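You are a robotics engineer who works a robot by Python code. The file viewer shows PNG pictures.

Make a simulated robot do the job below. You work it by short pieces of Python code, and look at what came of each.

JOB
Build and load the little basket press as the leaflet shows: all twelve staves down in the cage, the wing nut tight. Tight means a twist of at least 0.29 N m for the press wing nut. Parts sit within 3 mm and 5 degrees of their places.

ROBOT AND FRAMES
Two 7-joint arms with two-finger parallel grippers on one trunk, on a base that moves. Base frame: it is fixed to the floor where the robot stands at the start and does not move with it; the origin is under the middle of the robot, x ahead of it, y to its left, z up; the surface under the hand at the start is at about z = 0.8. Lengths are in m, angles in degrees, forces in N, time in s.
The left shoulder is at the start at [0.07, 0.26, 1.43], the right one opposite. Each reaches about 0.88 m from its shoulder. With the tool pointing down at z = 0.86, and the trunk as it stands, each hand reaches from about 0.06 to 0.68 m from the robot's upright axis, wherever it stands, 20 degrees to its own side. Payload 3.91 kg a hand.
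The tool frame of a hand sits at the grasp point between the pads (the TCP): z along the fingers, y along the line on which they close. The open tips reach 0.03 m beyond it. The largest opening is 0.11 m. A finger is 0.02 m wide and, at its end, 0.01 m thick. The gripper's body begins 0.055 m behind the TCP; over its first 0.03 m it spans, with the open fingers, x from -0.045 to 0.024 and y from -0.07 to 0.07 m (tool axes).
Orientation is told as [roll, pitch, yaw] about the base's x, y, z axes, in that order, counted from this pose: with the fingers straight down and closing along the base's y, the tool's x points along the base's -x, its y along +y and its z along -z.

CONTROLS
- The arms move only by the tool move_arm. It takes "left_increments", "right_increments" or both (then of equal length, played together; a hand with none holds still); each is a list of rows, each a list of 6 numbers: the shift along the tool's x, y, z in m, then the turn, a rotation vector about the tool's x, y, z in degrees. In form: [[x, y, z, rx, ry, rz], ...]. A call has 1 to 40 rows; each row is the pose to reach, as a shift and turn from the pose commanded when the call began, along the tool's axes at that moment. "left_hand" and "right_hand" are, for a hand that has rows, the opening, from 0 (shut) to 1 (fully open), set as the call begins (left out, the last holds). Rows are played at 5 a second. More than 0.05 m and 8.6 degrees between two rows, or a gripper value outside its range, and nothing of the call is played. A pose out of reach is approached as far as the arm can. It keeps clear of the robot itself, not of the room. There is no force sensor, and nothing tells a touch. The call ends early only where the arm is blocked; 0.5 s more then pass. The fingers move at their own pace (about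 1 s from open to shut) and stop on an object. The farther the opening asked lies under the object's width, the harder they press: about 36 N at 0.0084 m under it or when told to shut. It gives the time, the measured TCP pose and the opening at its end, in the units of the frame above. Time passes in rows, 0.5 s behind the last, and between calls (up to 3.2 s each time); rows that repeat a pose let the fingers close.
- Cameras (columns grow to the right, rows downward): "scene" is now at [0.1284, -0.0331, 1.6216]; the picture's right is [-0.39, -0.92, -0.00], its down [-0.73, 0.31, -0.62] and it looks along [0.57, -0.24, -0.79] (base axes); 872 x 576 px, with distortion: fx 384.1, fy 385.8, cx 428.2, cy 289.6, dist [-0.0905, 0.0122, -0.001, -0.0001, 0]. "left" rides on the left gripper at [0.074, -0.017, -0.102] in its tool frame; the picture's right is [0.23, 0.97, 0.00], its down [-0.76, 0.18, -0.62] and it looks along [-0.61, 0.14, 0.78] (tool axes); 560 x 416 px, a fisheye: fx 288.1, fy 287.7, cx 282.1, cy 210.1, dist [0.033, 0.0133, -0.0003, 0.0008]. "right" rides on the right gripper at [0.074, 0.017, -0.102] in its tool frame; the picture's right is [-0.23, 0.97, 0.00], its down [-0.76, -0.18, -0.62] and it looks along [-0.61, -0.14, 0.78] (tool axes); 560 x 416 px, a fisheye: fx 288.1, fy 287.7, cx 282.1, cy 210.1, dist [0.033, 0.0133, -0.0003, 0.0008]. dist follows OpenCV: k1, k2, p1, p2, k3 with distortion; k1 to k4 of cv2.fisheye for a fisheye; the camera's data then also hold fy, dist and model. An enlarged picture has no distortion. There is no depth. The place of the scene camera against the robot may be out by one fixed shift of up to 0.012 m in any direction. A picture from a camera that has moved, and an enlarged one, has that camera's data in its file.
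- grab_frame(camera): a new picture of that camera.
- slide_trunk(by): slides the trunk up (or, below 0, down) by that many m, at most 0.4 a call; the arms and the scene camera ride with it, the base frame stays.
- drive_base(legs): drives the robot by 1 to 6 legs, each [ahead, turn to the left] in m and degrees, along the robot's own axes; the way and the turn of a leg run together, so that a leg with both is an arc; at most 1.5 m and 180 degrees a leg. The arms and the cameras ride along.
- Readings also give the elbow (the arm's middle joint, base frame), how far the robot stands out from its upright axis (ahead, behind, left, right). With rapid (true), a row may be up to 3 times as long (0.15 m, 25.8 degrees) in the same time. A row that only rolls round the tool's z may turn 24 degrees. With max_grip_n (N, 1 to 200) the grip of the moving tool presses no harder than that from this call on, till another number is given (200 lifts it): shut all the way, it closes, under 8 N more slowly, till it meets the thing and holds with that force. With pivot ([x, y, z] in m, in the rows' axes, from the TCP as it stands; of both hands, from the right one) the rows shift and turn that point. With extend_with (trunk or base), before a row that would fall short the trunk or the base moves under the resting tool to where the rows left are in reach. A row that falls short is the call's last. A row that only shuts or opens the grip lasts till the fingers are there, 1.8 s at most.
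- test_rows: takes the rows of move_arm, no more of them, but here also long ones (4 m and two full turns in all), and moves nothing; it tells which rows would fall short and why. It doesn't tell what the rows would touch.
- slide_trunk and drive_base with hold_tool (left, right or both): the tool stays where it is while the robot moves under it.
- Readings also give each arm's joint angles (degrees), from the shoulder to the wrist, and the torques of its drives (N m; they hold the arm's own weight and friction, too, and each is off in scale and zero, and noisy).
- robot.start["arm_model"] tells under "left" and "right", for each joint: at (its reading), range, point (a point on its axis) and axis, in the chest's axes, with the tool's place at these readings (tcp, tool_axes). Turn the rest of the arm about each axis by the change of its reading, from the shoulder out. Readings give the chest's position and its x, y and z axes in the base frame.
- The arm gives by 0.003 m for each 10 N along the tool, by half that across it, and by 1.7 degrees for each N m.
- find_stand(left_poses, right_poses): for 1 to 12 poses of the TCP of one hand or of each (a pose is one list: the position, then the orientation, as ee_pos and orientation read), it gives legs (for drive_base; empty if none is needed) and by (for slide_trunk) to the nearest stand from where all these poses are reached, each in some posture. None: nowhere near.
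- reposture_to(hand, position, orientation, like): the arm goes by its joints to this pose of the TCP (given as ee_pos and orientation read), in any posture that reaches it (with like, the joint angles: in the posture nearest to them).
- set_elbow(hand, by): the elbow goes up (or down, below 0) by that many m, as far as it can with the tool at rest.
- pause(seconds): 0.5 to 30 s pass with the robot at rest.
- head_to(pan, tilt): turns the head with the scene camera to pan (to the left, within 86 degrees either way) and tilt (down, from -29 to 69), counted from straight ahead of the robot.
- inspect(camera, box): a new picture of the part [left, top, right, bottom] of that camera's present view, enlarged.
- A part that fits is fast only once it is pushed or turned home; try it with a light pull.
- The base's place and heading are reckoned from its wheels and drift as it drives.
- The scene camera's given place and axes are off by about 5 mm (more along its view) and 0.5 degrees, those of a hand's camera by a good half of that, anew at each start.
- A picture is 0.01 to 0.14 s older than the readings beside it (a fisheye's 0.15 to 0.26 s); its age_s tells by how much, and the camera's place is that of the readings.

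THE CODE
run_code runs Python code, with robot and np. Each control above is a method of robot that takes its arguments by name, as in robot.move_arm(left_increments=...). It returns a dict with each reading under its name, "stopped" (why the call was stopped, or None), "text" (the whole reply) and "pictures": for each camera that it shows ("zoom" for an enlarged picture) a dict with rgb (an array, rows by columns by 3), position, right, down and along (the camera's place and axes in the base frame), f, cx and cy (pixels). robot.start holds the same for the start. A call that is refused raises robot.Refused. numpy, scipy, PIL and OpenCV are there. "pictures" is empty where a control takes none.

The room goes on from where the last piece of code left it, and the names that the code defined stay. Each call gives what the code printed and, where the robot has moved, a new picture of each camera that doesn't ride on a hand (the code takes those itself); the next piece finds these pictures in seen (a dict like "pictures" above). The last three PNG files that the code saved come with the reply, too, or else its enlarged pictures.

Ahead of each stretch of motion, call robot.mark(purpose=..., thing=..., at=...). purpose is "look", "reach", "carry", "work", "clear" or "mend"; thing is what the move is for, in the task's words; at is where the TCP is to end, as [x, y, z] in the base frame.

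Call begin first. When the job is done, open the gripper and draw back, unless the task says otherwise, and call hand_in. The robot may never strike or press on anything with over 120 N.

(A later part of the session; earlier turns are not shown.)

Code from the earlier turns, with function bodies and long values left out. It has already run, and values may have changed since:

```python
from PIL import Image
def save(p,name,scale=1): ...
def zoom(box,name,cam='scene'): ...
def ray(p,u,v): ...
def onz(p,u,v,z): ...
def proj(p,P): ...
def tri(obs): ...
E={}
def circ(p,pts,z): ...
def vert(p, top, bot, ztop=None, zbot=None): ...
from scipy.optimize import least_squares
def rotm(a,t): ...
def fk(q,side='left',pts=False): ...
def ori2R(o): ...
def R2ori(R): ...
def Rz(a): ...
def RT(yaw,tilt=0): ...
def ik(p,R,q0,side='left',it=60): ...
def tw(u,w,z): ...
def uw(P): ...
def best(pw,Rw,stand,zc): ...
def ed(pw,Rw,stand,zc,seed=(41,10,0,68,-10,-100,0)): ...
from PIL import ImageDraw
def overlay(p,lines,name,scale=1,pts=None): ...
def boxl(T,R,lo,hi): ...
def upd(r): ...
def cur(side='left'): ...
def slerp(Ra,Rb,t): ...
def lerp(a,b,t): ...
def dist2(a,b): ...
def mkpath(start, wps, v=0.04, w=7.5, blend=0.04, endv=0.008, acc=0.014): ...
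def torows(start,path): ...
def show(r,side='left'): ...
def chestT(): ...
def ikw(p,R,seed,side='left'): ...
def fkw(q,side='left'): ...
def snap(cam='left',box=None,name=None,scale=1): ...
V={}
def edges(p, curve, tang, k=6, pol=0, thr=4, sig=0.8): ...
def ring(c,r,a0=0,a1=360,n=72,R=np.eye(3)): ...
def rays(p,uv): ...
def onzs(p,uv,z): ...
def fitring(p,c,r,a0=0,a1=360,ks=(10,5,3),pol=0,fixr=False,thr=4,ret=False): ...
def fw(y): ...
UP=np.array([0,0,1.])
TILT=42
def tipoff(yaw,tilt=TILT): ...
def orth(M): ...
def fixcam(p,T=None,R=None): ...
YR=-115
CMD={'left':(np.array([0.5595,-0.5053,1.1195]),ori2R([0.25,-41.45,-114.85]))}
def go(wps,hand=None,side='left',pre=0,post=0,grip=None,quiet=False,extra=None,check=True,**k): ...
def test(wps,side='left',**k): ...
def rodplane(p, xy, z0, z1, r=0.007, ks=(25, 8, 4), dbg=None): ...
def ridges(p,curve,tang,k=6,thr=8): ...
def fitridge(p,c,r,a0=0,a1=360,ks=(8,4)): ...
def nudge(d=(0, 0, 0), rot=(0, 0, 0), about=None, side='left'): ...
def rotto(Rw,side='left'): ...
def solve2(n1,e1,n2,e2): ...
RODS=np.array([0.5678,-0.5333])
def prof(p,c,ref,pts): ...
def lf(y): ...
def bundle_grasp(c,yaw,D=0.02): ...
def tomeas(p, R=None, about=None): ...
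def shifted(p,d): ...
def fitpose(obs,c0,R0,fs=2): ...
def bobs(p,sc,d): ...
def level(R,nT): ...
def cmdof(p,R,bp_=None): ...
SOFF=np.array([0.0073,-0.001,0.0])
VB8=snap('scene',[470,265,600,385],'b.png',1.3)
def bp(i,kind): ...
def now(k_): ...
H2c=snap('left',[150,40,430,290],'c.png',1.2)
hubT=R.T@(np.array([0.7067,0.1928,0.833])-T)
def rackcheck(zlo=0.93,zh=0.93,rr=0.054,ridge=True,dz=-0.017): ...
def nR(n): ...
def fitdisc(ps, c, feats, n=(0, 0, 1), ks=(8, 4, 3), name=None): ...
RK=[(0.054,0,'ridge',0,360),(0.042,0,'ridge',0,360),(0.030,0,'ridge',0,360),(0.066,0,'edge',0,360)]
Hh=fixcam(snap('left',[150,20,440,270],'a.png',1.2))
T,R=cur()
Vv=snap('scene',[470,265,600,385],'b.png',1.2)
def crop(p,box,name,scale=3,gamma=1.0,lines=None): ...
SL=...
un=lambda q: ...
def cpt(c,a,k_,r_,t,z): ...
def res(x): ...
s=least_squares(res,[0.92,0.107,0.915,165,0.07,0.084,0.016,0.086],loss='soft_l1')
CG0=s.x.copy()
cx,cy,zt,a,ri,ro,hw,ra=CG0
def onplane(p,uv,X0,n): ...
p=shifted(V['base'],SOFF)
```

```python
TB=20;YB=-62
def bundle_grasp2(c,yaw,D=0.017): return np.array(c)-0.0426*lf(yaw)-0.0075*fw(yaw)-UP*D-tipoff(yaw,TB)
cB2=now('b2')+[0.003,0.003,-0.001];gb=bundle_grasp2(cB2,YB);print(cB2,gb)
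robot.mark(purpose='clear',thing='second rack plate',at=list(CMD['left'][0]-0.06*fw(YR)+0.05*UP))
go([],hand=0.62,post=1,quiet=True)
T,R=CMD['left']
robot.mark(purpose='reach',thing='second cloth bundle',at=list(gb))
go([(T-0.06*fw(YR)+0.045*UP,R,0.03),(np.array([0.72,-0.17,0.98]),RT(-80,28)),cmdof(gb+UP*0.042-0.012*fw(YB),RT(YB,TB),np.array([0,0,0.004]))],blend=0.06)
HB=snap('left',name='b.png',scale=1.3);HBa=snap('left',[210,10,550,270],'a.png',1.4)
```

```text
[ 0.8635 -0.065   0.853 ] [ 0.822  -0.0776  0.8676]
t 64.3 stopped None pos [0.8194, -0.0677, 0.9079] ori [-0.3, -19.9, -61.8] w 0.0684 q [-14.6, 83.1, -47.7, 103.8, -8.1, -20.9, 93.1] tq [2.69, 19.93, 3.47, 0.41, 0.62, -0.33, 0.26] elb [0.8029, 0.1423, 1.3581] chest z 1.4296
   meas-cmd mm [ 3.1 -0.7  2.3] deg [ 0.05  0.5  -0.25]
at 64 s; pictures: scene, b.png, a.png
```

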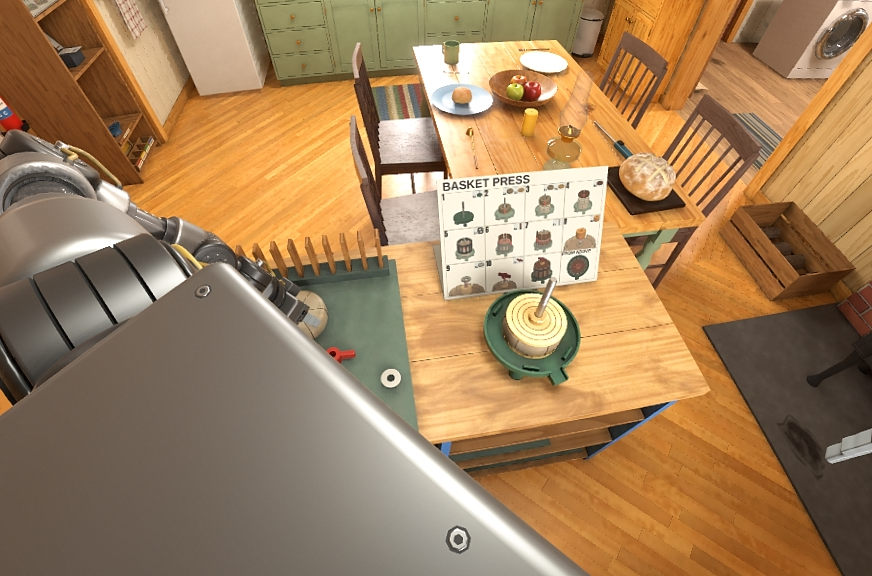

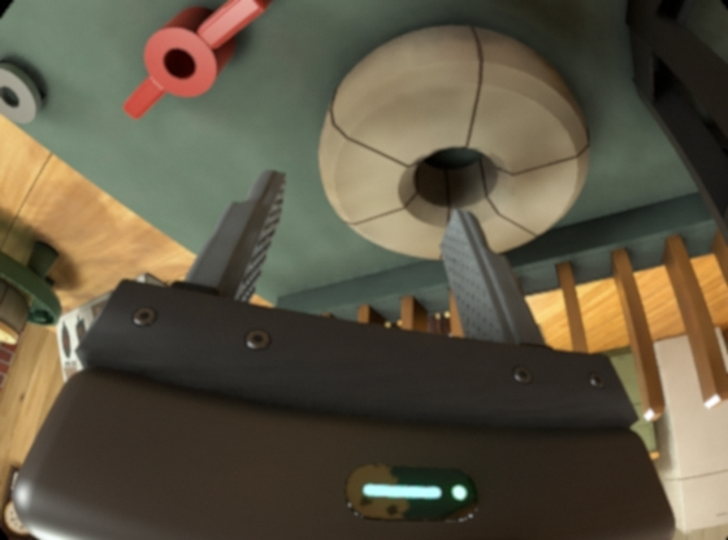

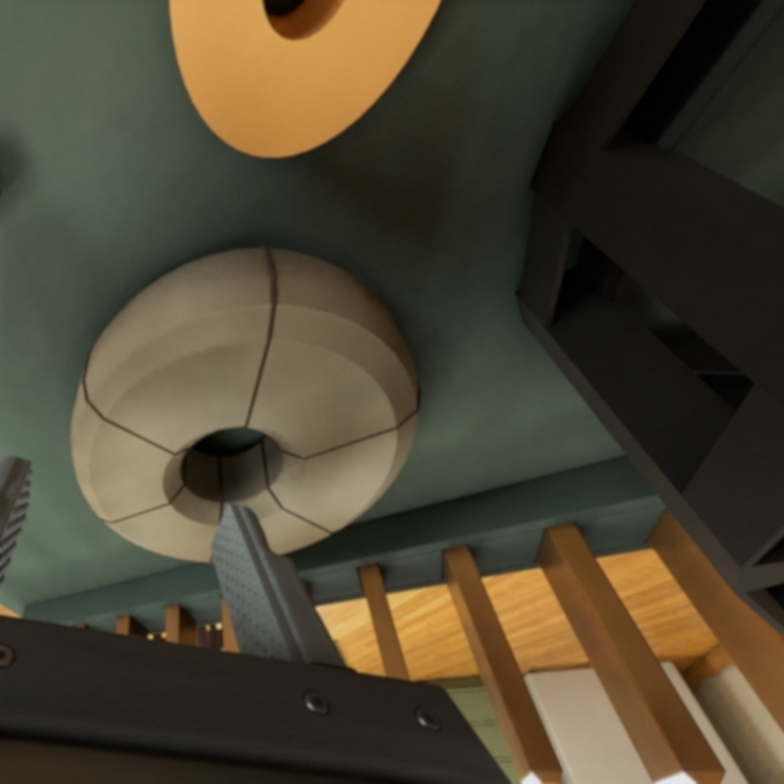

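```python
oh=bobs(fixcam(HBa),1.4,{'0o':(270,338),'0i':(247,426),'1o':(103,419),'1i':(176,454),'2o':(112,521),'2i':(171,503),'4o':(331,533),'4i':(282,508),'5o':(396,428),'5i':(304,458)})
c,Rb,e=fitpose([oh],cB2,Rz(115));print(c,Rb[:,2],e)
print(circ(fixcam(HBa),np.array([(270,338),(103,419),(112,521),(331,533),(396,428)])/1.4,0.853))
```

```text
[ 0.8651 -0.0602  0.8481] [ 0.0061 -0.0024  1.    ] 0.63
(array([ 0.8609, -0.0573]), np.float64(0.1149), array([ 0.0001,  0.0001, -0.0001,  0.0002, -0.0002]))
at 64 s; pictures: none, as the robot has not moved
```

```python
print(circ(VB8,np.array([(394,311),(452,465),(635,477),(724,370)])/1.3,0.904), circ(VB8,np.array([(481,325),(513,391),(595,404),(638,354),(526,277)])/1.3,0.904))
print(circ(fixcam(HBa),np.array([(270,338),(103,419),(112,521),(331,533),(396,428)])/1.4,0.8503))
cB2=np.array([0.8632,-0.0588,0.8503]);gb=bundle_grasp2(cB2,YB)
go([tomeas(gb,RT(YB,TB))],v=0.018)
HB2=snap('left',[210,40,530,290],'a.png',1.3)
go([],hand=0,post=1)
HB3=snap('left',[210,40,530,290],'b.png',1.3)
```

```text
(array([ 0.5636, -0.5233]), np.float64(0.1156), array([-0.0017,  0.0033, -0.0041,  0.0022])) (array([ 0.5663, -0.5283]), np.float64(0.0553), array([-0.0004,  0.0005, -0.0004,  0.0002,  0.0001]))
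(array([ 0.8632, -0.0588]), np.float64(0.1174), array([ 0.0001,  0.0001, -0.0002,  0.0002, -0.0002]))
t 65.5 stopped None pos [0.8202, -0.0717, 0.8669] ori [0.3, -20.0, -62.1] w 0.0684 q [-10.1, 76.4, -51.1, 96.5, -8.3, -20.3, 88.9] tq [2.92, 20.39, 3.65, 0.96, 0.59, -0.42, 0.31] elb [0.7908, 0.1383, 1.3153] chest z 1.4284
   meas-cmd mm [ 1.6 -1.   4.3] deg [ 0.19  0.25 -0.25]
t 66.7 stopped None pos [0.8197, -0.0722, 0.8668] ori [0.2, -19.9, -62.2] w 0.0488 q [-10.0, 76.3, -51.0, 96.4, -8.4, -20.0, 88.7] tq [2.33, 20.41, 3.26, -0.44, 0.66, -0.82, 0.34] elb [0.7923, 0.1382, 1.3124] chest z 1.4284
   meas-cmd mm [ 1.1 -1.5  4.2] deg [ 0.23  0.38 -0.38]
at 67 s; pictures: scene, a.png, b.png
```

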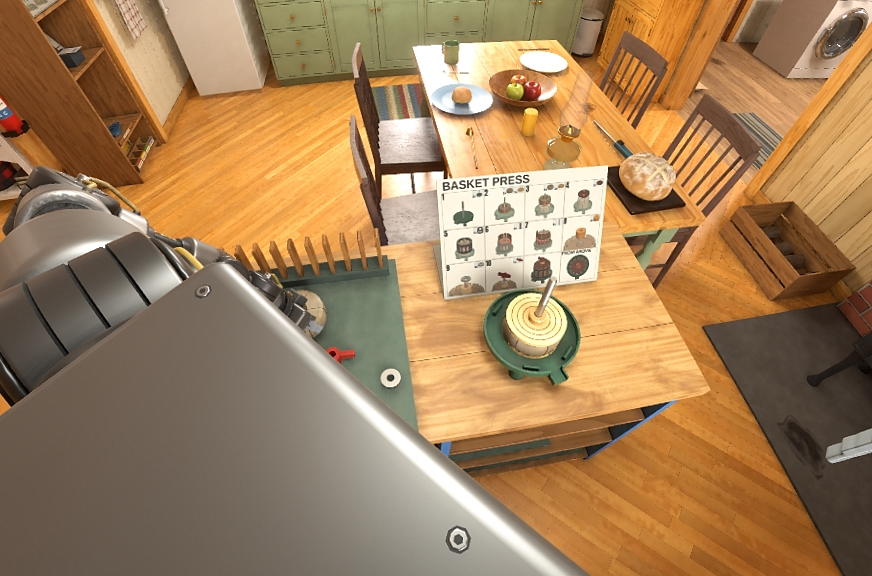

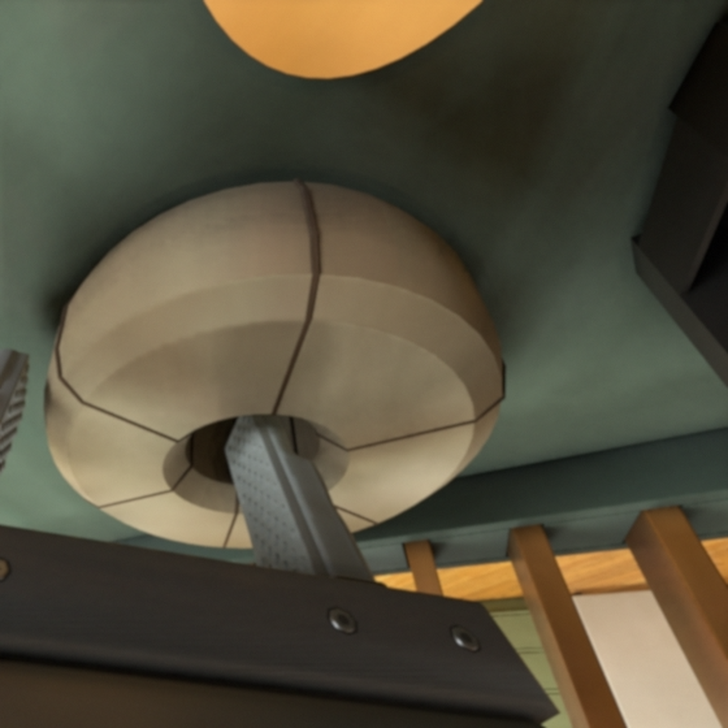

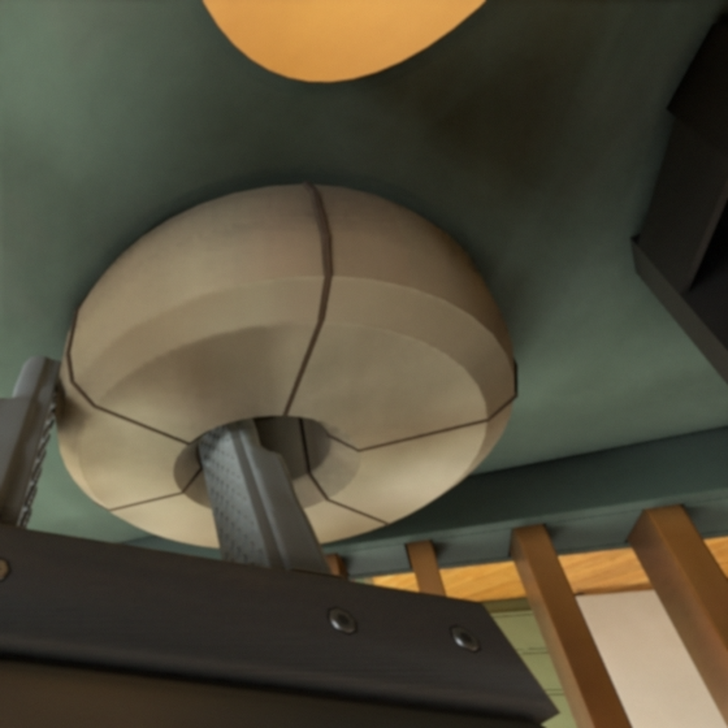

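```python
def bp(i,kind): r_,z_={'i':(0.0277,0),'o':(0.0587,0),'c':(0.0655,-0.005)}[kind];a=np.radians(60*i);return [r_*np.cos(a),r_*np.sin(a),z_]
T,R=cur()
oh=bobs(fixcam(HB3),1.3,{'0o':(321,322),'0i':(287,414),'1o':(93,405),'1i':(190,442),'2o':(111,510),'2i':(183,492),'4o':(386,523),'4i':(328,499),'5o':(489,420),'5i':(360,450)})
c,Rb,e=fitpose([oh],cB2,Rz(115));print(c,Rb[:,2],e,(c-T)@fw(YB),(c-T)@lf(YB),(c-T)[2])
bT=R.T@(c-T);ROD=np.array([0.5605,-0.530,1.047]);YR2=-90
Rb_=RT(YR2,TB);hov=ROD-0.006*lf(YR2)+UP*(0.045+0.016)-Rb_@bT;print(hov)
robot.mark(purpose='carry',thing='second cloth bundle',at=[hov[0],hov[1],0.978])
T,R=CMD['left']
go([(T+UP*0.07+[-0.012,-0.005,0],R,0.025),(np.array([0.60,-0.33,hov[2]+0.003]),RT(-83,TB)),cmdof(hov,Rb_,np.array([0.001,0,0.003]))],blend=0.06,v=0.032)
HB5=snap('left',[210,0,530,270],'a.png',1.3);VB5=snap('scene',[490,205,630,335],'b.png',1.2)
```

```text
[ 0.8624 -0.0598  0.8544] [ 0.0058 -0.0044  1.    ] 1.01 0.009071325904902476 0.0435097393316654 -0.01240782517675787
[ 0.511  -0.521   1.1205]
t 71.8 stopped None pos [0.512, -0.5196, 1.1218] ori [-0.5, -19.9, -89.6] w 0.0483 q [89.8, 21.0, -101.8, 99.3, -66.3, -18.0, 143.5] tq [22.61, 0.68, 8.79, -0.91, 0.6, -0.99, 0.28] elb [0.6951, -0.2943, 1.4254] chest z 1.432
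   meas-cmd mm [2.  1.4 4.3] deg [ 0.2   0.67 -0.12]
at 72 s; pictures: scene, a.png, b.png
```

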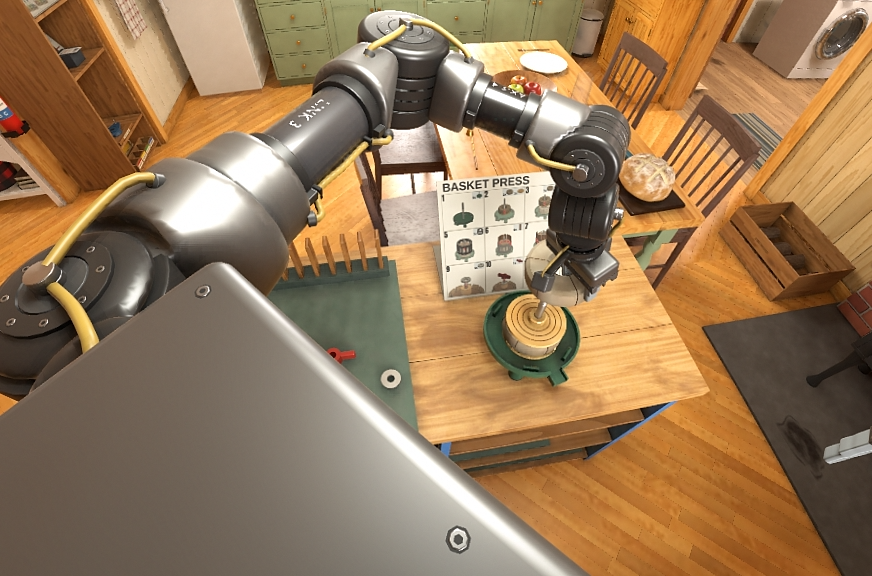

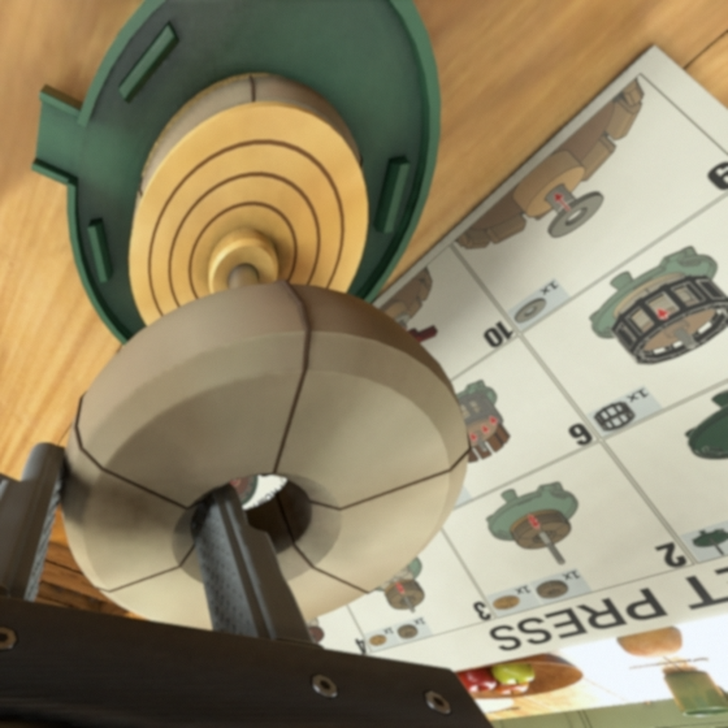

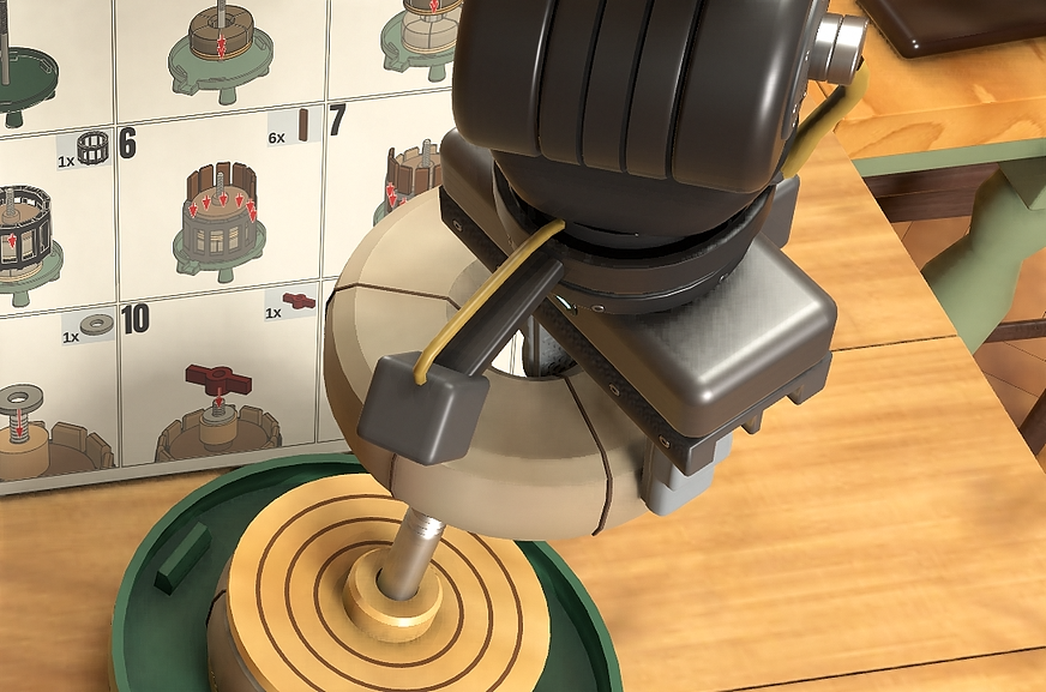

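```python
T,R=cur();h=fixcam(HB5)
oh=bobs(h,1.3,{'0o':(303,370),'0i':(277,472),'0c':(310,327),'1o':(103,468),'1i':(187,507),'1c':(80,447),'2o':(108,590),'2i':(180,566),'4o':(366,592),'4i':(311,567),'5o':(453,468),'5i':(342,509)})
c,Rb,e=fitpose([oh],T+R@bT,Rz(90));n=Rb[:,2];print(c,n,e,(c-T)@fw(YR2),(c-T)@lf(YR2),(c-T)[2])
print(fitdisc([h],[0.5605,-0.53,0.909],RK,ks=(12,6,3)))
print(fitdisc([shifted(VB5,SOFF)],[0.5605,-0.53,0.909],RK,ks=(12,6,3)))
for s_ in (1,-1):
    for x in (0.01,-0.01): X=T+R@np.array([x,s_*0.0242,0.03]);print(s_,x,Rb.T@(X-c))
```

```text
[ 0.5555 -0.5258  1.106 ] [0.0377 0.1789 0.9831] 1.2 0.006204190342940288 0.04349461218728323 -0.015750200951382798
(array([ 0.5615, -0.5265,  0.909 ]), array([ 0.0072, -0.0008,  1.    ]), 'in=171/173 med=0.15px')
(array([ 0.5594, -0.5302,  0.9096]), array([-0.0026,  0.004 ,  1.    ]), 'in=210/211 med=0.06px')
1 0.01 [ 0.0124  0.0166 -0.0155]
1 -0.01 [-0.0068  0.0211 -0.0122]
-1 0.01 [ 0.0233  0.0637 -0.017 ]
-1 -0.01 [ 0.0041  0.0682 -0.0137]
at 72 s; pictures: none, as the robot has not moved
```

```python
mid=c-0.0225*n;midT=R.T@(mid-T);dxy=np.array([0.0010,0.0028,0]);rot=-lf(YR2)*3
w1=nudge(dxy+UP*-0.008);w3=nudge(dxy+UP*(0.9485-mid[2]),rot,midT);print(R2ori(w3[1]))
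go([(w1[0],w1[1],0.012,0.004),(w3[0],w3[1],0.022)],endv=0.005)
HB7=snap('left',[210,0,530,270],'a.png',1.3);VB7=snap('scene',[480,245,620,375],'b.png',1.2)
```

```text
[  0.1969 -23.1004 -89.7171]
t 73.8 stopped None pos [0.5109, -0.5144, 0.9843] ori [0.1, -22.8, -89.9] w 0.0485 q [75.4, 20.0, -108.0, 90.1, -49.2, -29.7, 130.0] tq [21.68, -1.13, 8.18, 0.63, 1.02, -0.72, 0.33] elb [0.6857, -0.2842, 1.3259] chest z 1.4284
   meas-cmd mm [-0.1  1.9  2.8] deg [ 0.3   0.09 -0.22]
at 74 s; pictures: scene, a.png, b.png
```

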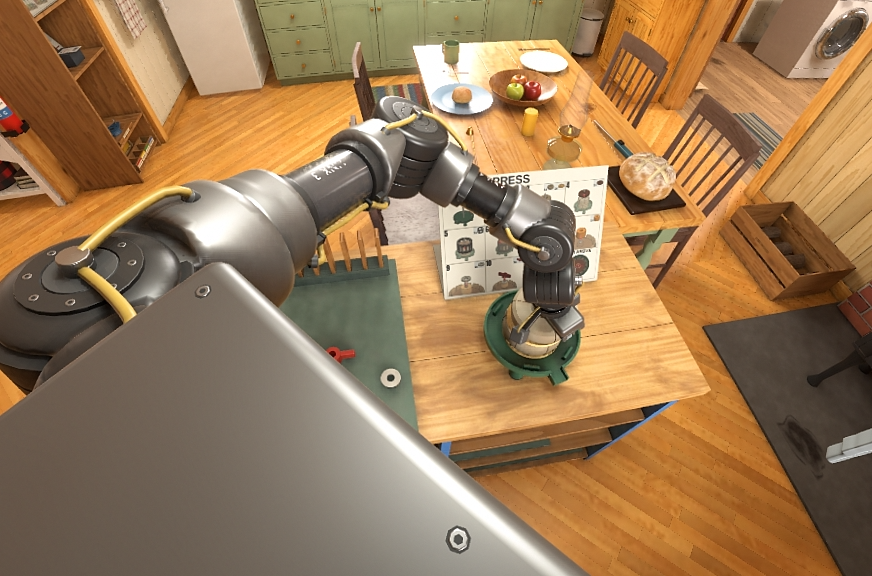

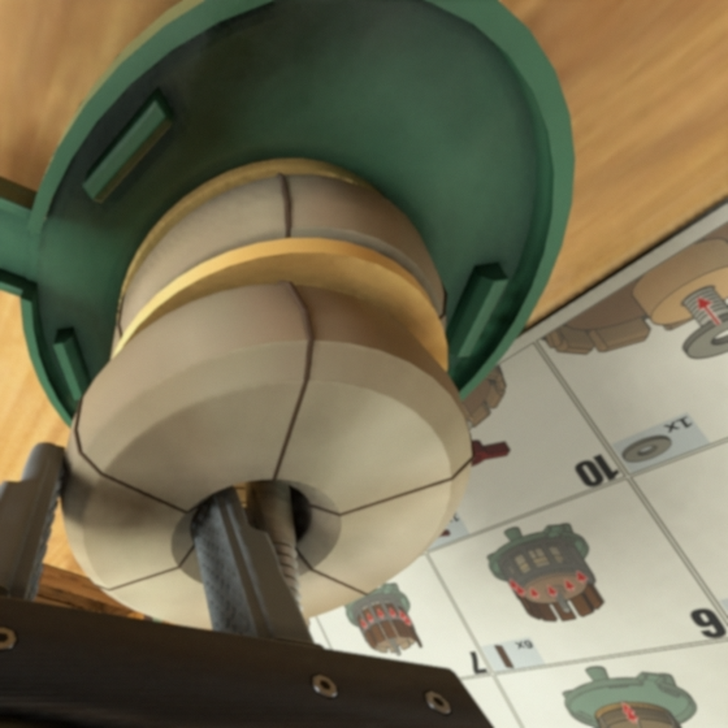

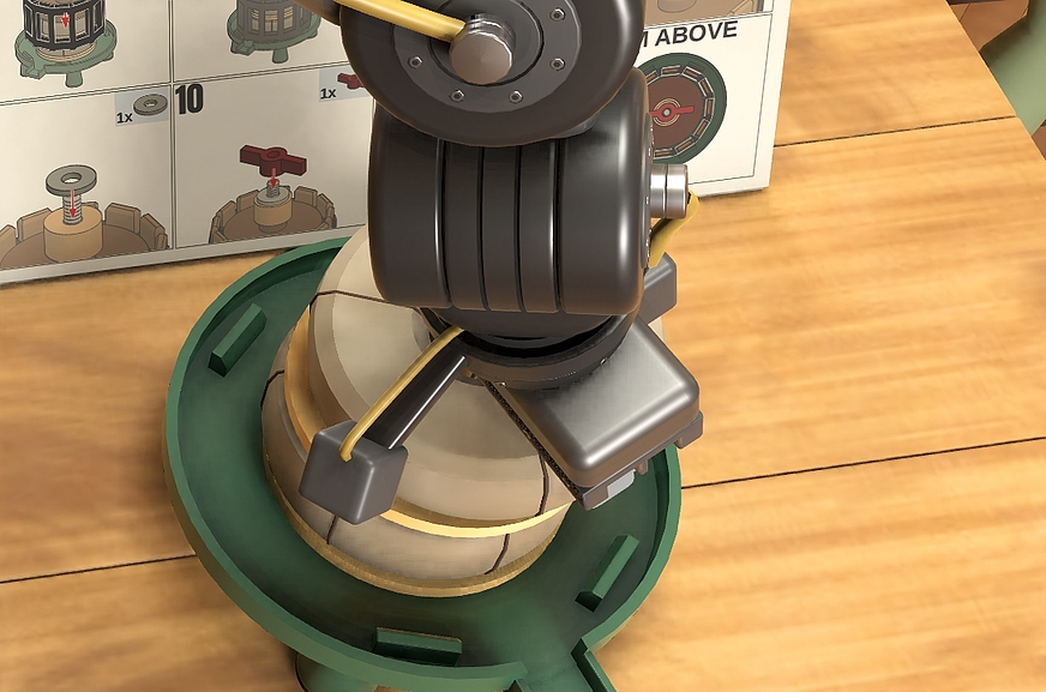

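```python
T,R=CMD['left']
robot.mark(purpose='clear',thing='second cloth bundle',at=list(T-0.06*R[:,2]))
go([nudge([-0.0008,0,0])],hand=0.0538/0.11,post=2)
T,R=CMD['left']
go([(T-0.05*R[:,2]-0.012*fw(YR2)-0.002*lf(YR2),R)],v=0.02)
HB8=snap('left',[210,0,530,270],'a.png',1.3);VB8=snap('scene',[480,245,620,375],'b.png',1.2)
```

```text
t 74.8 stopped None pos [0.5085, -0.5169, 0.9854] ori [-0.2, -23.0, -89.7] w 0.0534 q [75.4, 20.0, -107.8, 90.0, -49.0, -29.6, 130.1] tq [19.07, -0.16, 6.34, 0.41, 0.62, -0.48, 0.22] elb [0.6857, -0.2842, 1.3259] chest z 1.4284
   meas-cmd mm [-1.7 -0.6  3.9] deg [ 0.1   0.37 -0.14]
t 76.0 stopped None pos [0.5083, -0.4844, 1.0306] ori [-0.2, -23.1, -89.7] w 0.0534 q [79.8, 23.6, -106.7, 102.5, -56.3, -31.9, 139.6] tq [19.0, -0.16, 7.06, -0.13, 0.39, -0.48, 0.35] elb [0.7091, -0.2744, 1.3561] chest z 1.4291
   meas-cmd mm [0.4 0.3 3.1] deg [-0.    0.37 -0.14]
at 76 s; pictures: scene, a.png, b.png
```

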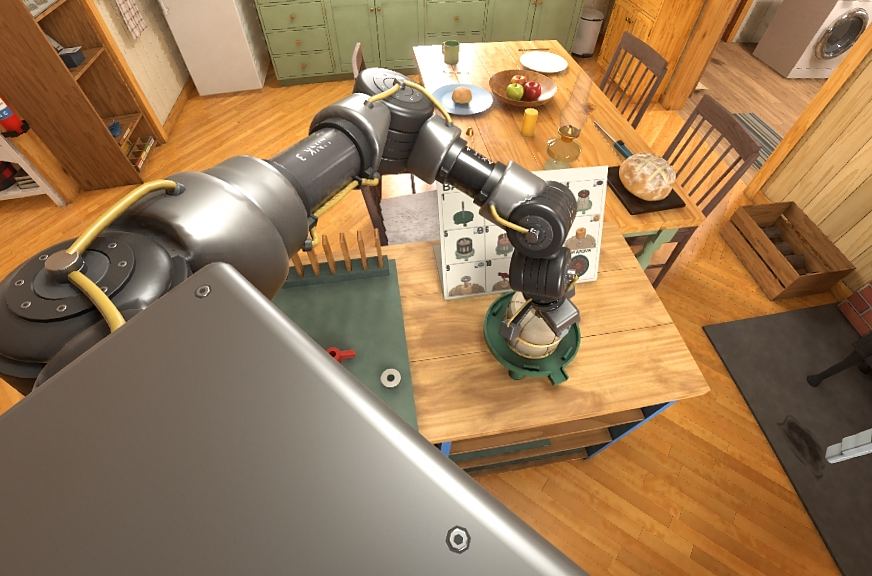

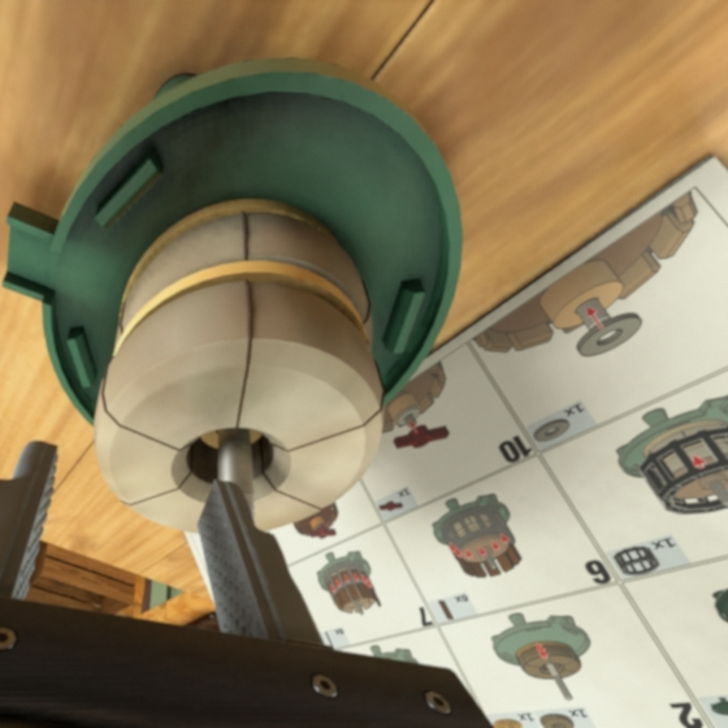

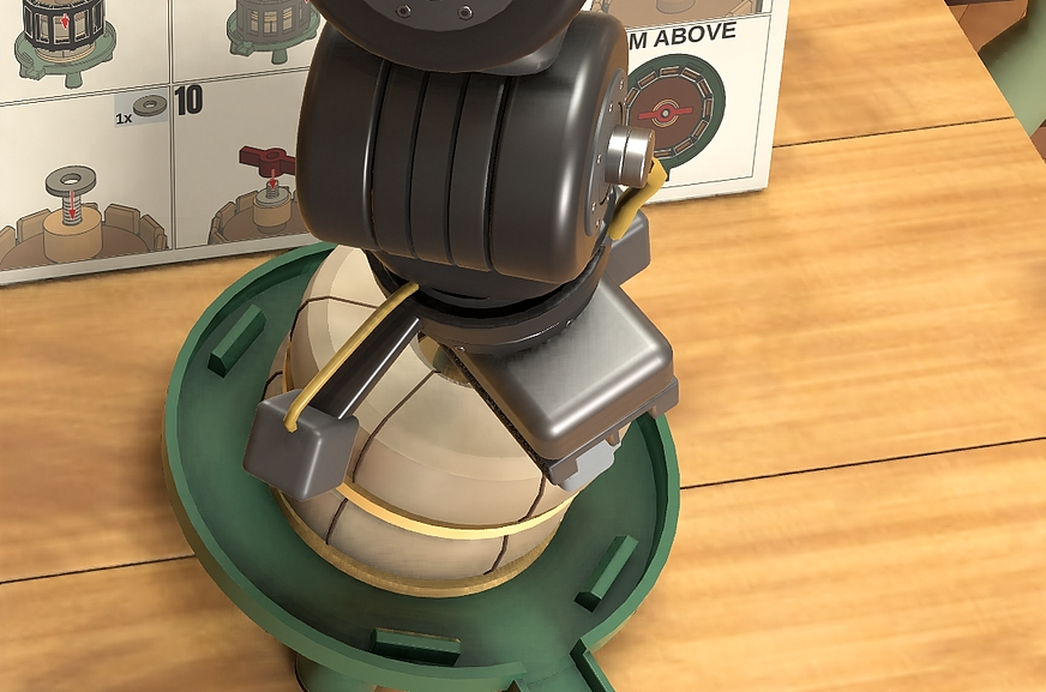

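```python
oh=bobs(fixcam(HB8),1.3,{'0o':(246,368),'0i':(238,429),'1o':(116,421),'1i':(183,451),'2o':(130,505),'2i':(179,488),'4o':(316,506),'4i':(273,490),'5o':(356,425),'5i':(289,452)})
print(fitpose([oh],[0.56,-0.53,0.954],Rz(90))[::2],fitpose([oh],[0.56,-0.53,0.954],Rz(90))[1][:,2])
Y3=-85;c3=now('dark');c3[2]=0.822;g3=c3+UP*0.003-tipoff(Y3);print(c3,g3)
pre=g3-0.035*RT(Y3,TILT)[:,2]+0.015*UP
robot.mark(purpose='reach',thing='dark pressing plate',at=list(g3))
go([(np.array([0.55,-0.36,1.03]),RT(-95,28)),(np.array([0.65,-0.02,0.94]),RT(-88,TILT)),cmdof(pre,RT(Y3,TILT),np.array([0,0,0.004]))],hand=0.55,blend=0.08)
H3b=snap('left',[130,0,450,260],'a.png',1.4);h=fixcam(H3b)
for z in (0.820,0.823): print(fitring(h,[c3[0],c3[1],z],0.066,ks=(16,8,3)))
VS=snap('scene',[470,255,610,385],'b.png',1.2)
```

```text
(array([ 0.5608, -0.531 ,  0.9507]), np.float64(1.69)) [0.0168 0.0064 0.9998]
[0.6619 0.0446 0.822 ] [0.6608 0.0572 0.854 ]
t 80.1 stopped None pos [0.6582, 0.0801, 0.8943] ori [-0.3, -42.0, -84.9] w 0.0601 q [-10.0, 69.2, -113.8, 95.6, 73.2, -3.2, 55.4] tq [-5.81, 17.52, -3.97, 1.14, 1.04, -0.06, 0.27] elb [0.7596, 0.168, 1.2729] chest z 1.4305
   meas-cmd mm [-0.5 -0.5  3.3] deg [ 0.08  0.42 -0.45]
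(array([0.6601, 0.0352, 0.82  ]), np.float64(0.07185), 'n=72/72 rms=0.20mm')
(array([0.6592, 0.0402, 0.823 ]), np.float64(0.06971), 'n=72/72 rms=0.19mm')
at 80 s; pictures: scene, a.png, b.png
```

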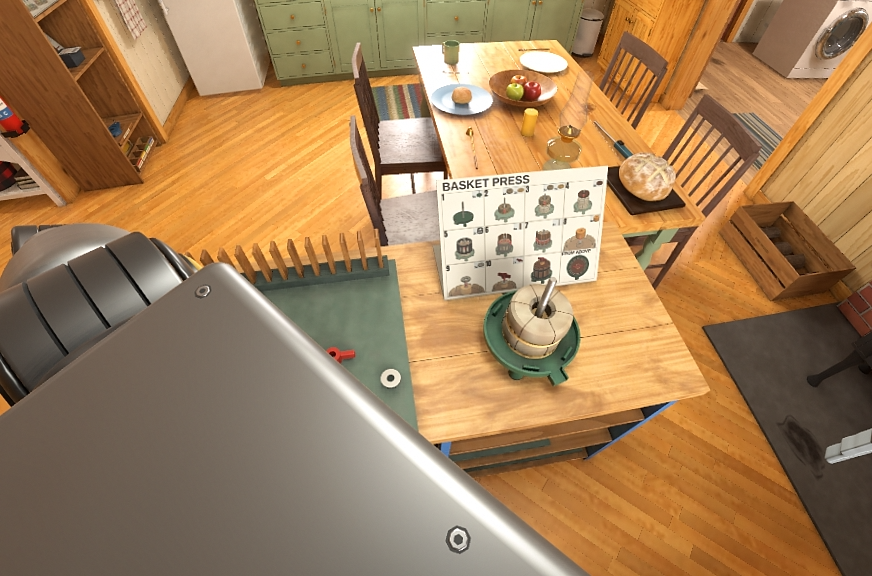

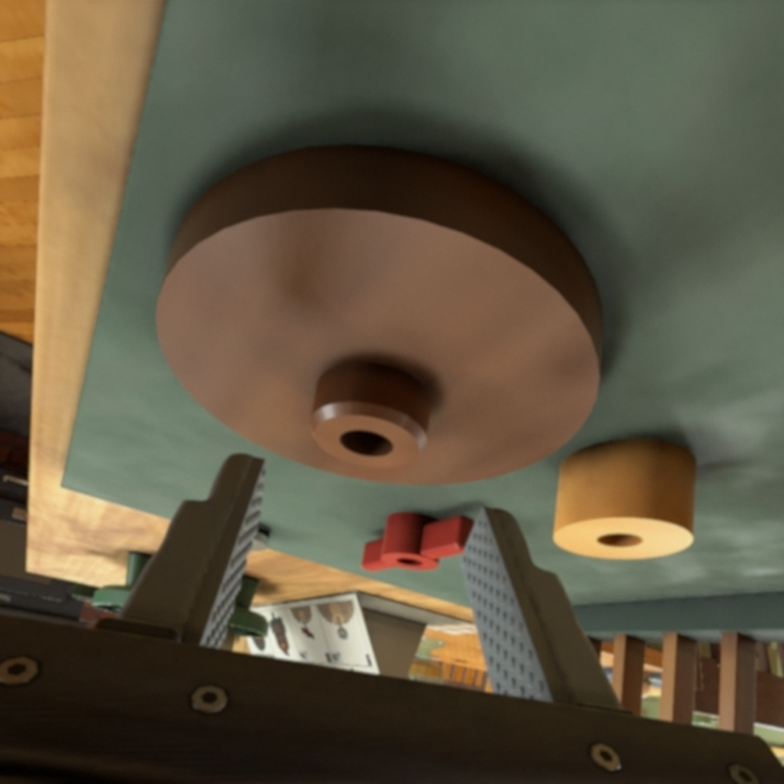

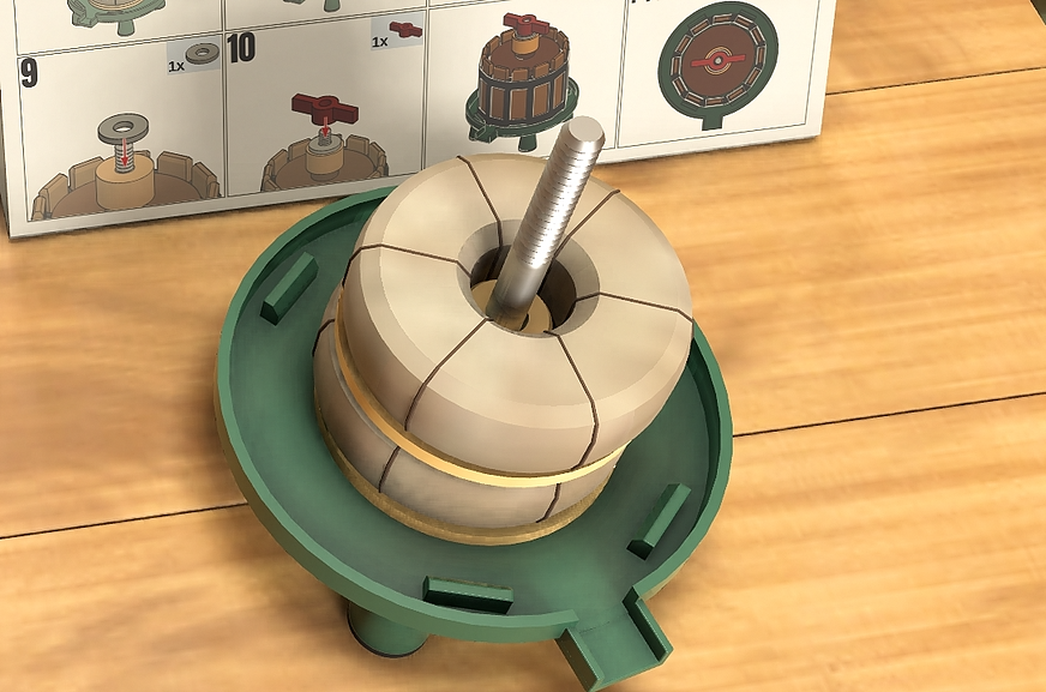

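```python
print('S0',fitring(E['plates'],[0.664,0.034,0.824],0.0675,ks=(4,3)),fitring(E['plates'],onz(E['plates'],178,332,0.840),0.0087,ks=(4,3)))
print('rod',rodplane(VS,RODS,0.97,1.035,r=0.008,ks=(5,3)))
DK=[(0.0675,0,'edge',0,360),(0.0087,0.016,'edge',0,360)]
c,n,i=fitdisc([h],[0.6583,0.0452,0.826],DK,name='a.png');print(c,n,i)
for z in (0.810,0.812): print(fitring(h,[c[0],c[1],z],0.0675,a0=50,a1=140,ks=(6,3),fixr=True,thr=2))
c3=c.copy();g3=c3+UP*0.0025-tipoff(Y3)-0.001*fw(Y3)
go([tomeas(g3-UP*0.001,RT(Y3,TILT))],v=0.018)
go([],hand=0,post=1)
H3c=snap('left',[150,40,430,290],'b.png',1.2);h=fixcam(H3c);T,R=cur()
c,n,i=fitdisc([h],c3,DK,ks=(12,6,3));print(c,n,i,(c-T)@fw(Y3),(c-T)@lf(Y3),(c-T)[2]+0.016)
```

```text
S0 (array([0.6644, 0.0341, 0.824 ]), np.float64(0.06764), 'n=72/72 rms=0.09mm') (array([0.6643, 0.0343, 0.84  ]), np.float64(0.00877), 'n=72/72 rms=0.03mm')
rod (array([0.8236, 0.5672]), array([ 0.5677, -0.5334]), np.float64(0.00791), array([-0.05,  0.06]))
[0.6584 0.0454 0.8262] [ 0.0038 -0.001   1.    ] in=144/144 med=0.27px
(array([0.6586, 0.0451, 0.81  ]), 0.0675, 'n=67/67 rms=0.11mm')
(array([0.6582, 0.0466, 0.812 ]), 0.0675, 'n=65/65 rms=0.15mm')
t 81.0 stopped None pos [0.6583, 0.0599, 0.8573] ori [-0.1, -42.1, -84.6] w 0.0603 q [-8.0, 65.3, -111.2, 89.9, 68.8, -4.8, 58.6] tq [-3.69, 18.31, -3.12, 1.35, 0.85, -0.02, 0.35] elb [0.7487, 0.1628, 1.249] chest z 1.4306
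   meas-cmd mm [0.5 0.5 3.9] deg [-0.03  0.49 -0.12]
t 82.1 stopped None pos [0.6582, 0.0597, 0.8573] ori [0.0, -42.0, -84.6] w 0.0348 q [-8.0, 65.3, -111.1, 90.0, 68.8, -5.0, 58.5] tq [-4.75, 16.25, -3.17, 0.45, 0.67, -0.16, 0.22] elb [0.7487, 0.1628, 1.249] chest z 1.4305
   meas-cmd mm [0.4 0.3 3.9] deg [ 0.08  0.42 -0.05]
[0.66   0.0463 0.8255] [ 0.0024 -0.0019  1.    ] in=130/130 med=0.33px 0.013526881993119877 0.0005966087711499074 -0.015820540410437137
at 82 s; pictures: scene, a.png, b.png
```

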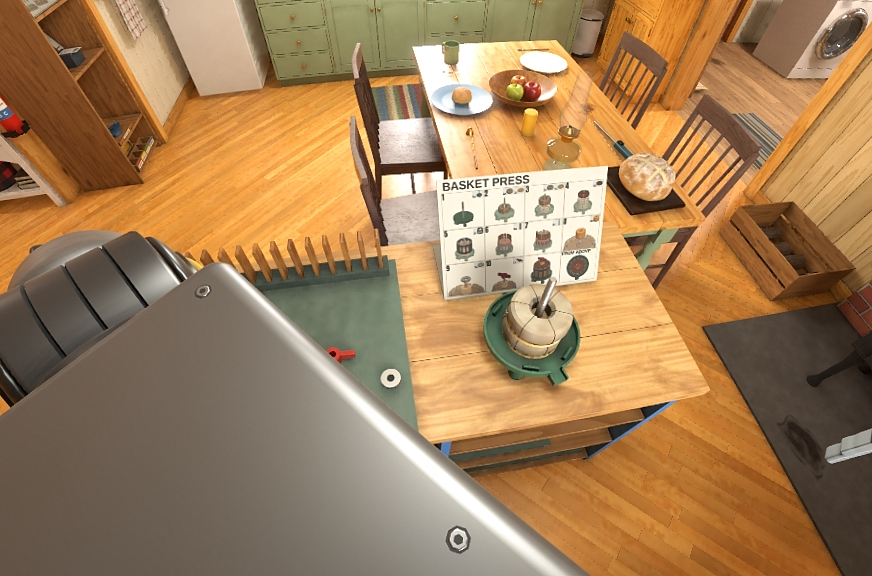

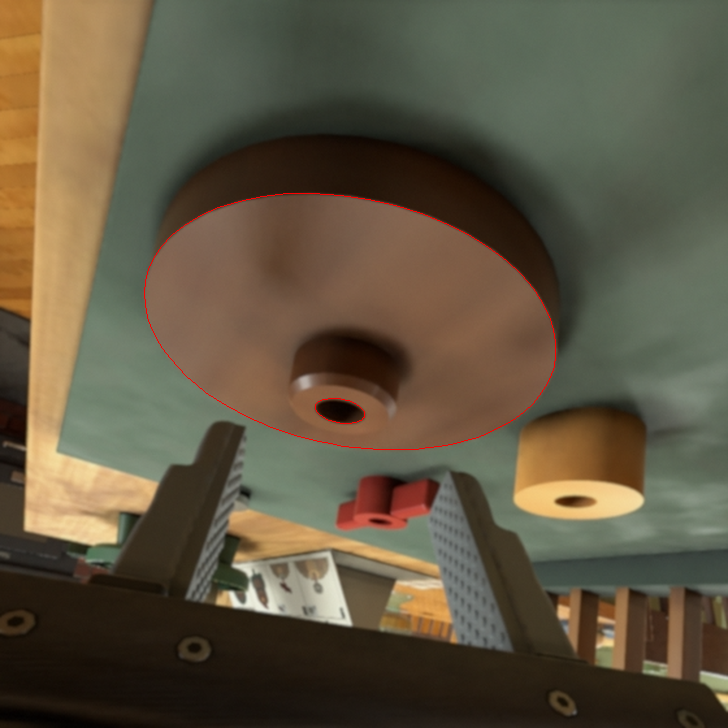

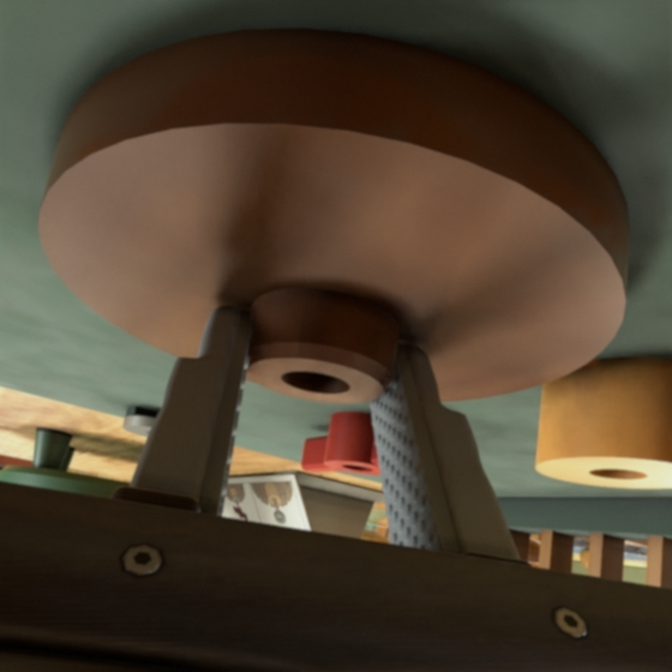

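```python
hubT=R.T@(c+0.016*UP-T);Rr=RT(YR,42);hov=np.array([0.561,-0.530,1.047+0.008+0.032])-Rr@hubT
hc=cmdof(hov,Rr,np.array([0.0005,0,0.003]))
robot.mark(purpose='carry',thing='dark pressing plate',at=[hov[0],hov[1],1.002])
T,R=CMD['left']
go([(T+UP*0.08+[-0.003,-0.015,0],R,0.03),(np.array([0.60,-0.34,hc[0][2]+0.012]),RT(-110,TILT)),(hc[0]+UP*0.010,hc[1],None,0.012),(hc[0],hc[1],0.01)],blend=0.07)
def darkcheck():
    T,R=cur();hub=T+R@hubT
    Hh=fixcam(snap('left',[150,0,440,270]));Vv=shifted(snap('scene',[490,230,620,335]),SOFF)
    c,n,i=fitdisc([Hh],hub-0.016*UP,DK,ks=(12,6,3),name='a.png');print('hand',c,n,i)
    nh,xh,ra,le=rodplane(Hh,ROD,0.945,0.972,r=0.008,ks=(10,5,3));print('hand rod',xh,ra,le)
    cs,rs,i2=fitring(Vv,c,0.0675,a0=160,a1=375,ks=(12,5,3));overlay(Vv,[(ring(cs,rs)[0],'red')],'b.png');print('scene',cs,rs,i2)
    cb_=c-0.016*n;ns=np.array([0.8237,0.567]);xs=RODS-SOFF[:2]
    eh=nh@(xh-cb_[:2]);es=ns@(xs-(cs-0.016*n)[:2]);d=solve2(nh,eh,ns,es);print('lateral mm',eh*1000,es*1000,'shift',d*1000,'rod',cb_[:2]+d);return d,n
d,n=darkcheck()
```

```text
t 86.6 stopped None pos [0.5651, -0.5155, 1.1023] ori [0.1, -41.9, -115.0] w 0.0348 q [65.2, 42.5, -77.8, 103.7, -44.7, -21.5, 85.3] tq [18.54, 1.98, 8.42, 1.97, 1.64, -0.33, 0.3] elb [0.7818, -0.1626, 1.3104] chest z 1.4277
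   meas-cmd mm [-0.7  2.   2.5] deg [ 0.16  0.09 -0.28]
hand [ 0.5598 -0.528   1.0704] [ 0.0011 -0.0048  1.    ] in=117/118 med=0.42px
hand rod [ 0.5602 -0.5299] 0.0083 [-0.43  1.03]
scene [ 0.5582 -0.5308  1.0704] 0.06814 n=50/51 rms=0.09mm
lateral mm 0.9535716233314114 0.9570376846725042 shift [1.0493 0.1636] rod [ 0.5608 -0.5277]
at 87 s; pictures: scene, a.png, b.png
```

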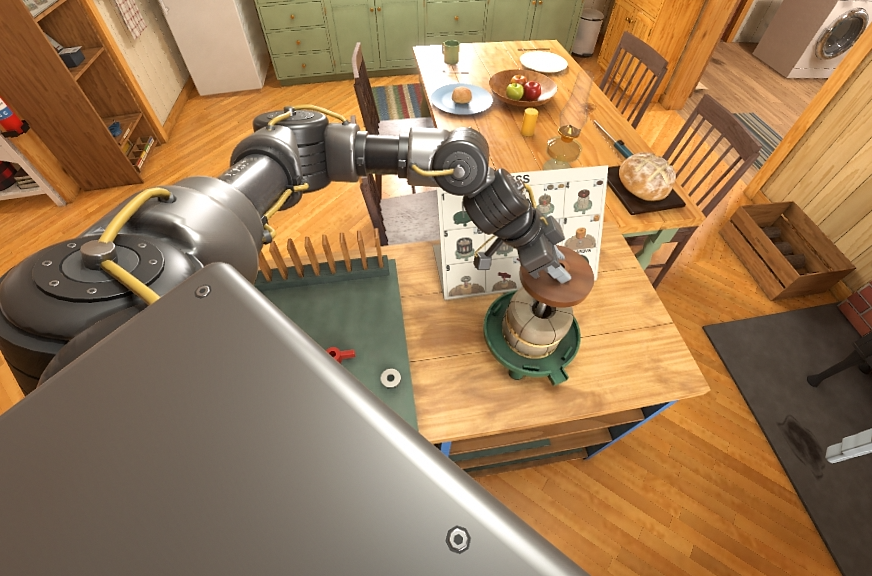

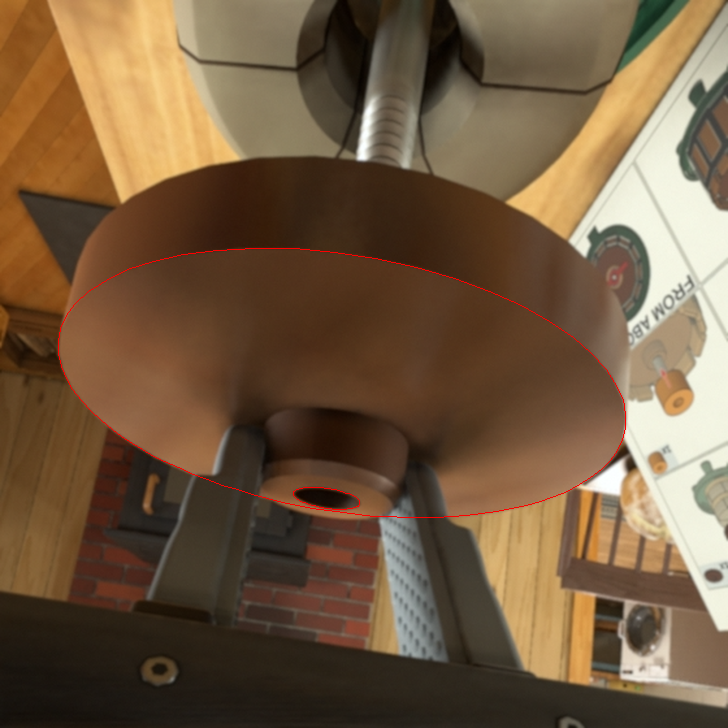

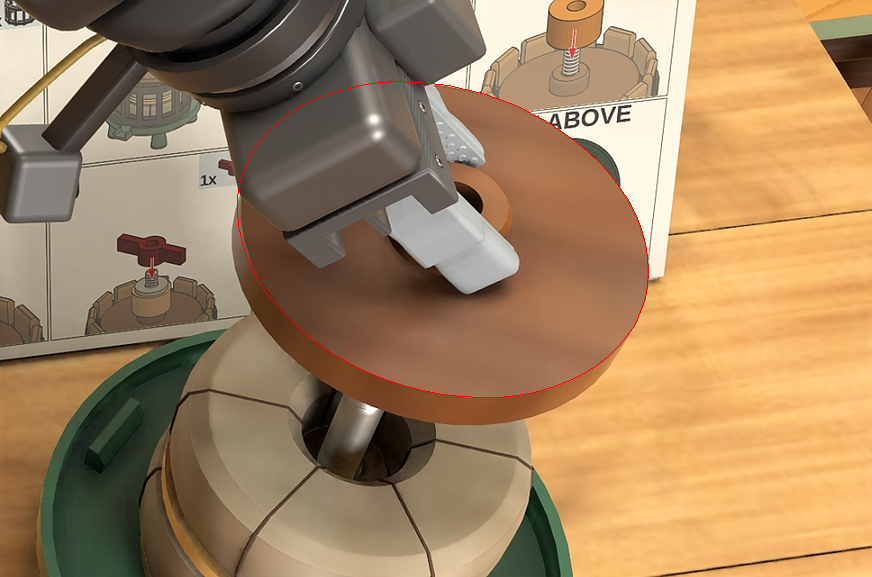

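```python
a=nudge([0.001,0.0001,-0.004]);
go([(a[0],a[1],0.005,0.002),(a[0]-UP*0.018,a[1],0.007,0.004),(a[0]-UP*0.0965,a[1],0.018)],endv=0.004)
T,R=cur();Hh=fixcam(snap('left',[150,0,440,270],'a.png',1.2));Vv=snap('scene',[470,245,610,385],'b.png',1.2)
print(fitdisc([Hh],T+R@hubT-0.016*UP,DK[:1],ks=(12,6,3)))
```

```text
t 88.8 stopped None pos [0.5662, -0.5162, 1.003] ori [0.1, -42.0, -115.0] w 0.0348 q [55.4, 39.3, -81.2, 92.3, -31.1, -19.5, 71.4] tq [18.01, 3.09, 8.57, 1.89, 1.87, -0.35, 0.33] elb [0.7555, -0.1563, 1.2537] chest z 1.4293
   meas-cmd mm [-0.6  1.2  3.7] deg [ 0.07  0.13 -0.28]
(array([ 0.5608, -0.5289,  0.9711]), array([-0.0003, -0.0073,  1.    ]), 'in=43/44 med=0.16px')
at 89 s; pictures: scene, a.png, b.png
```

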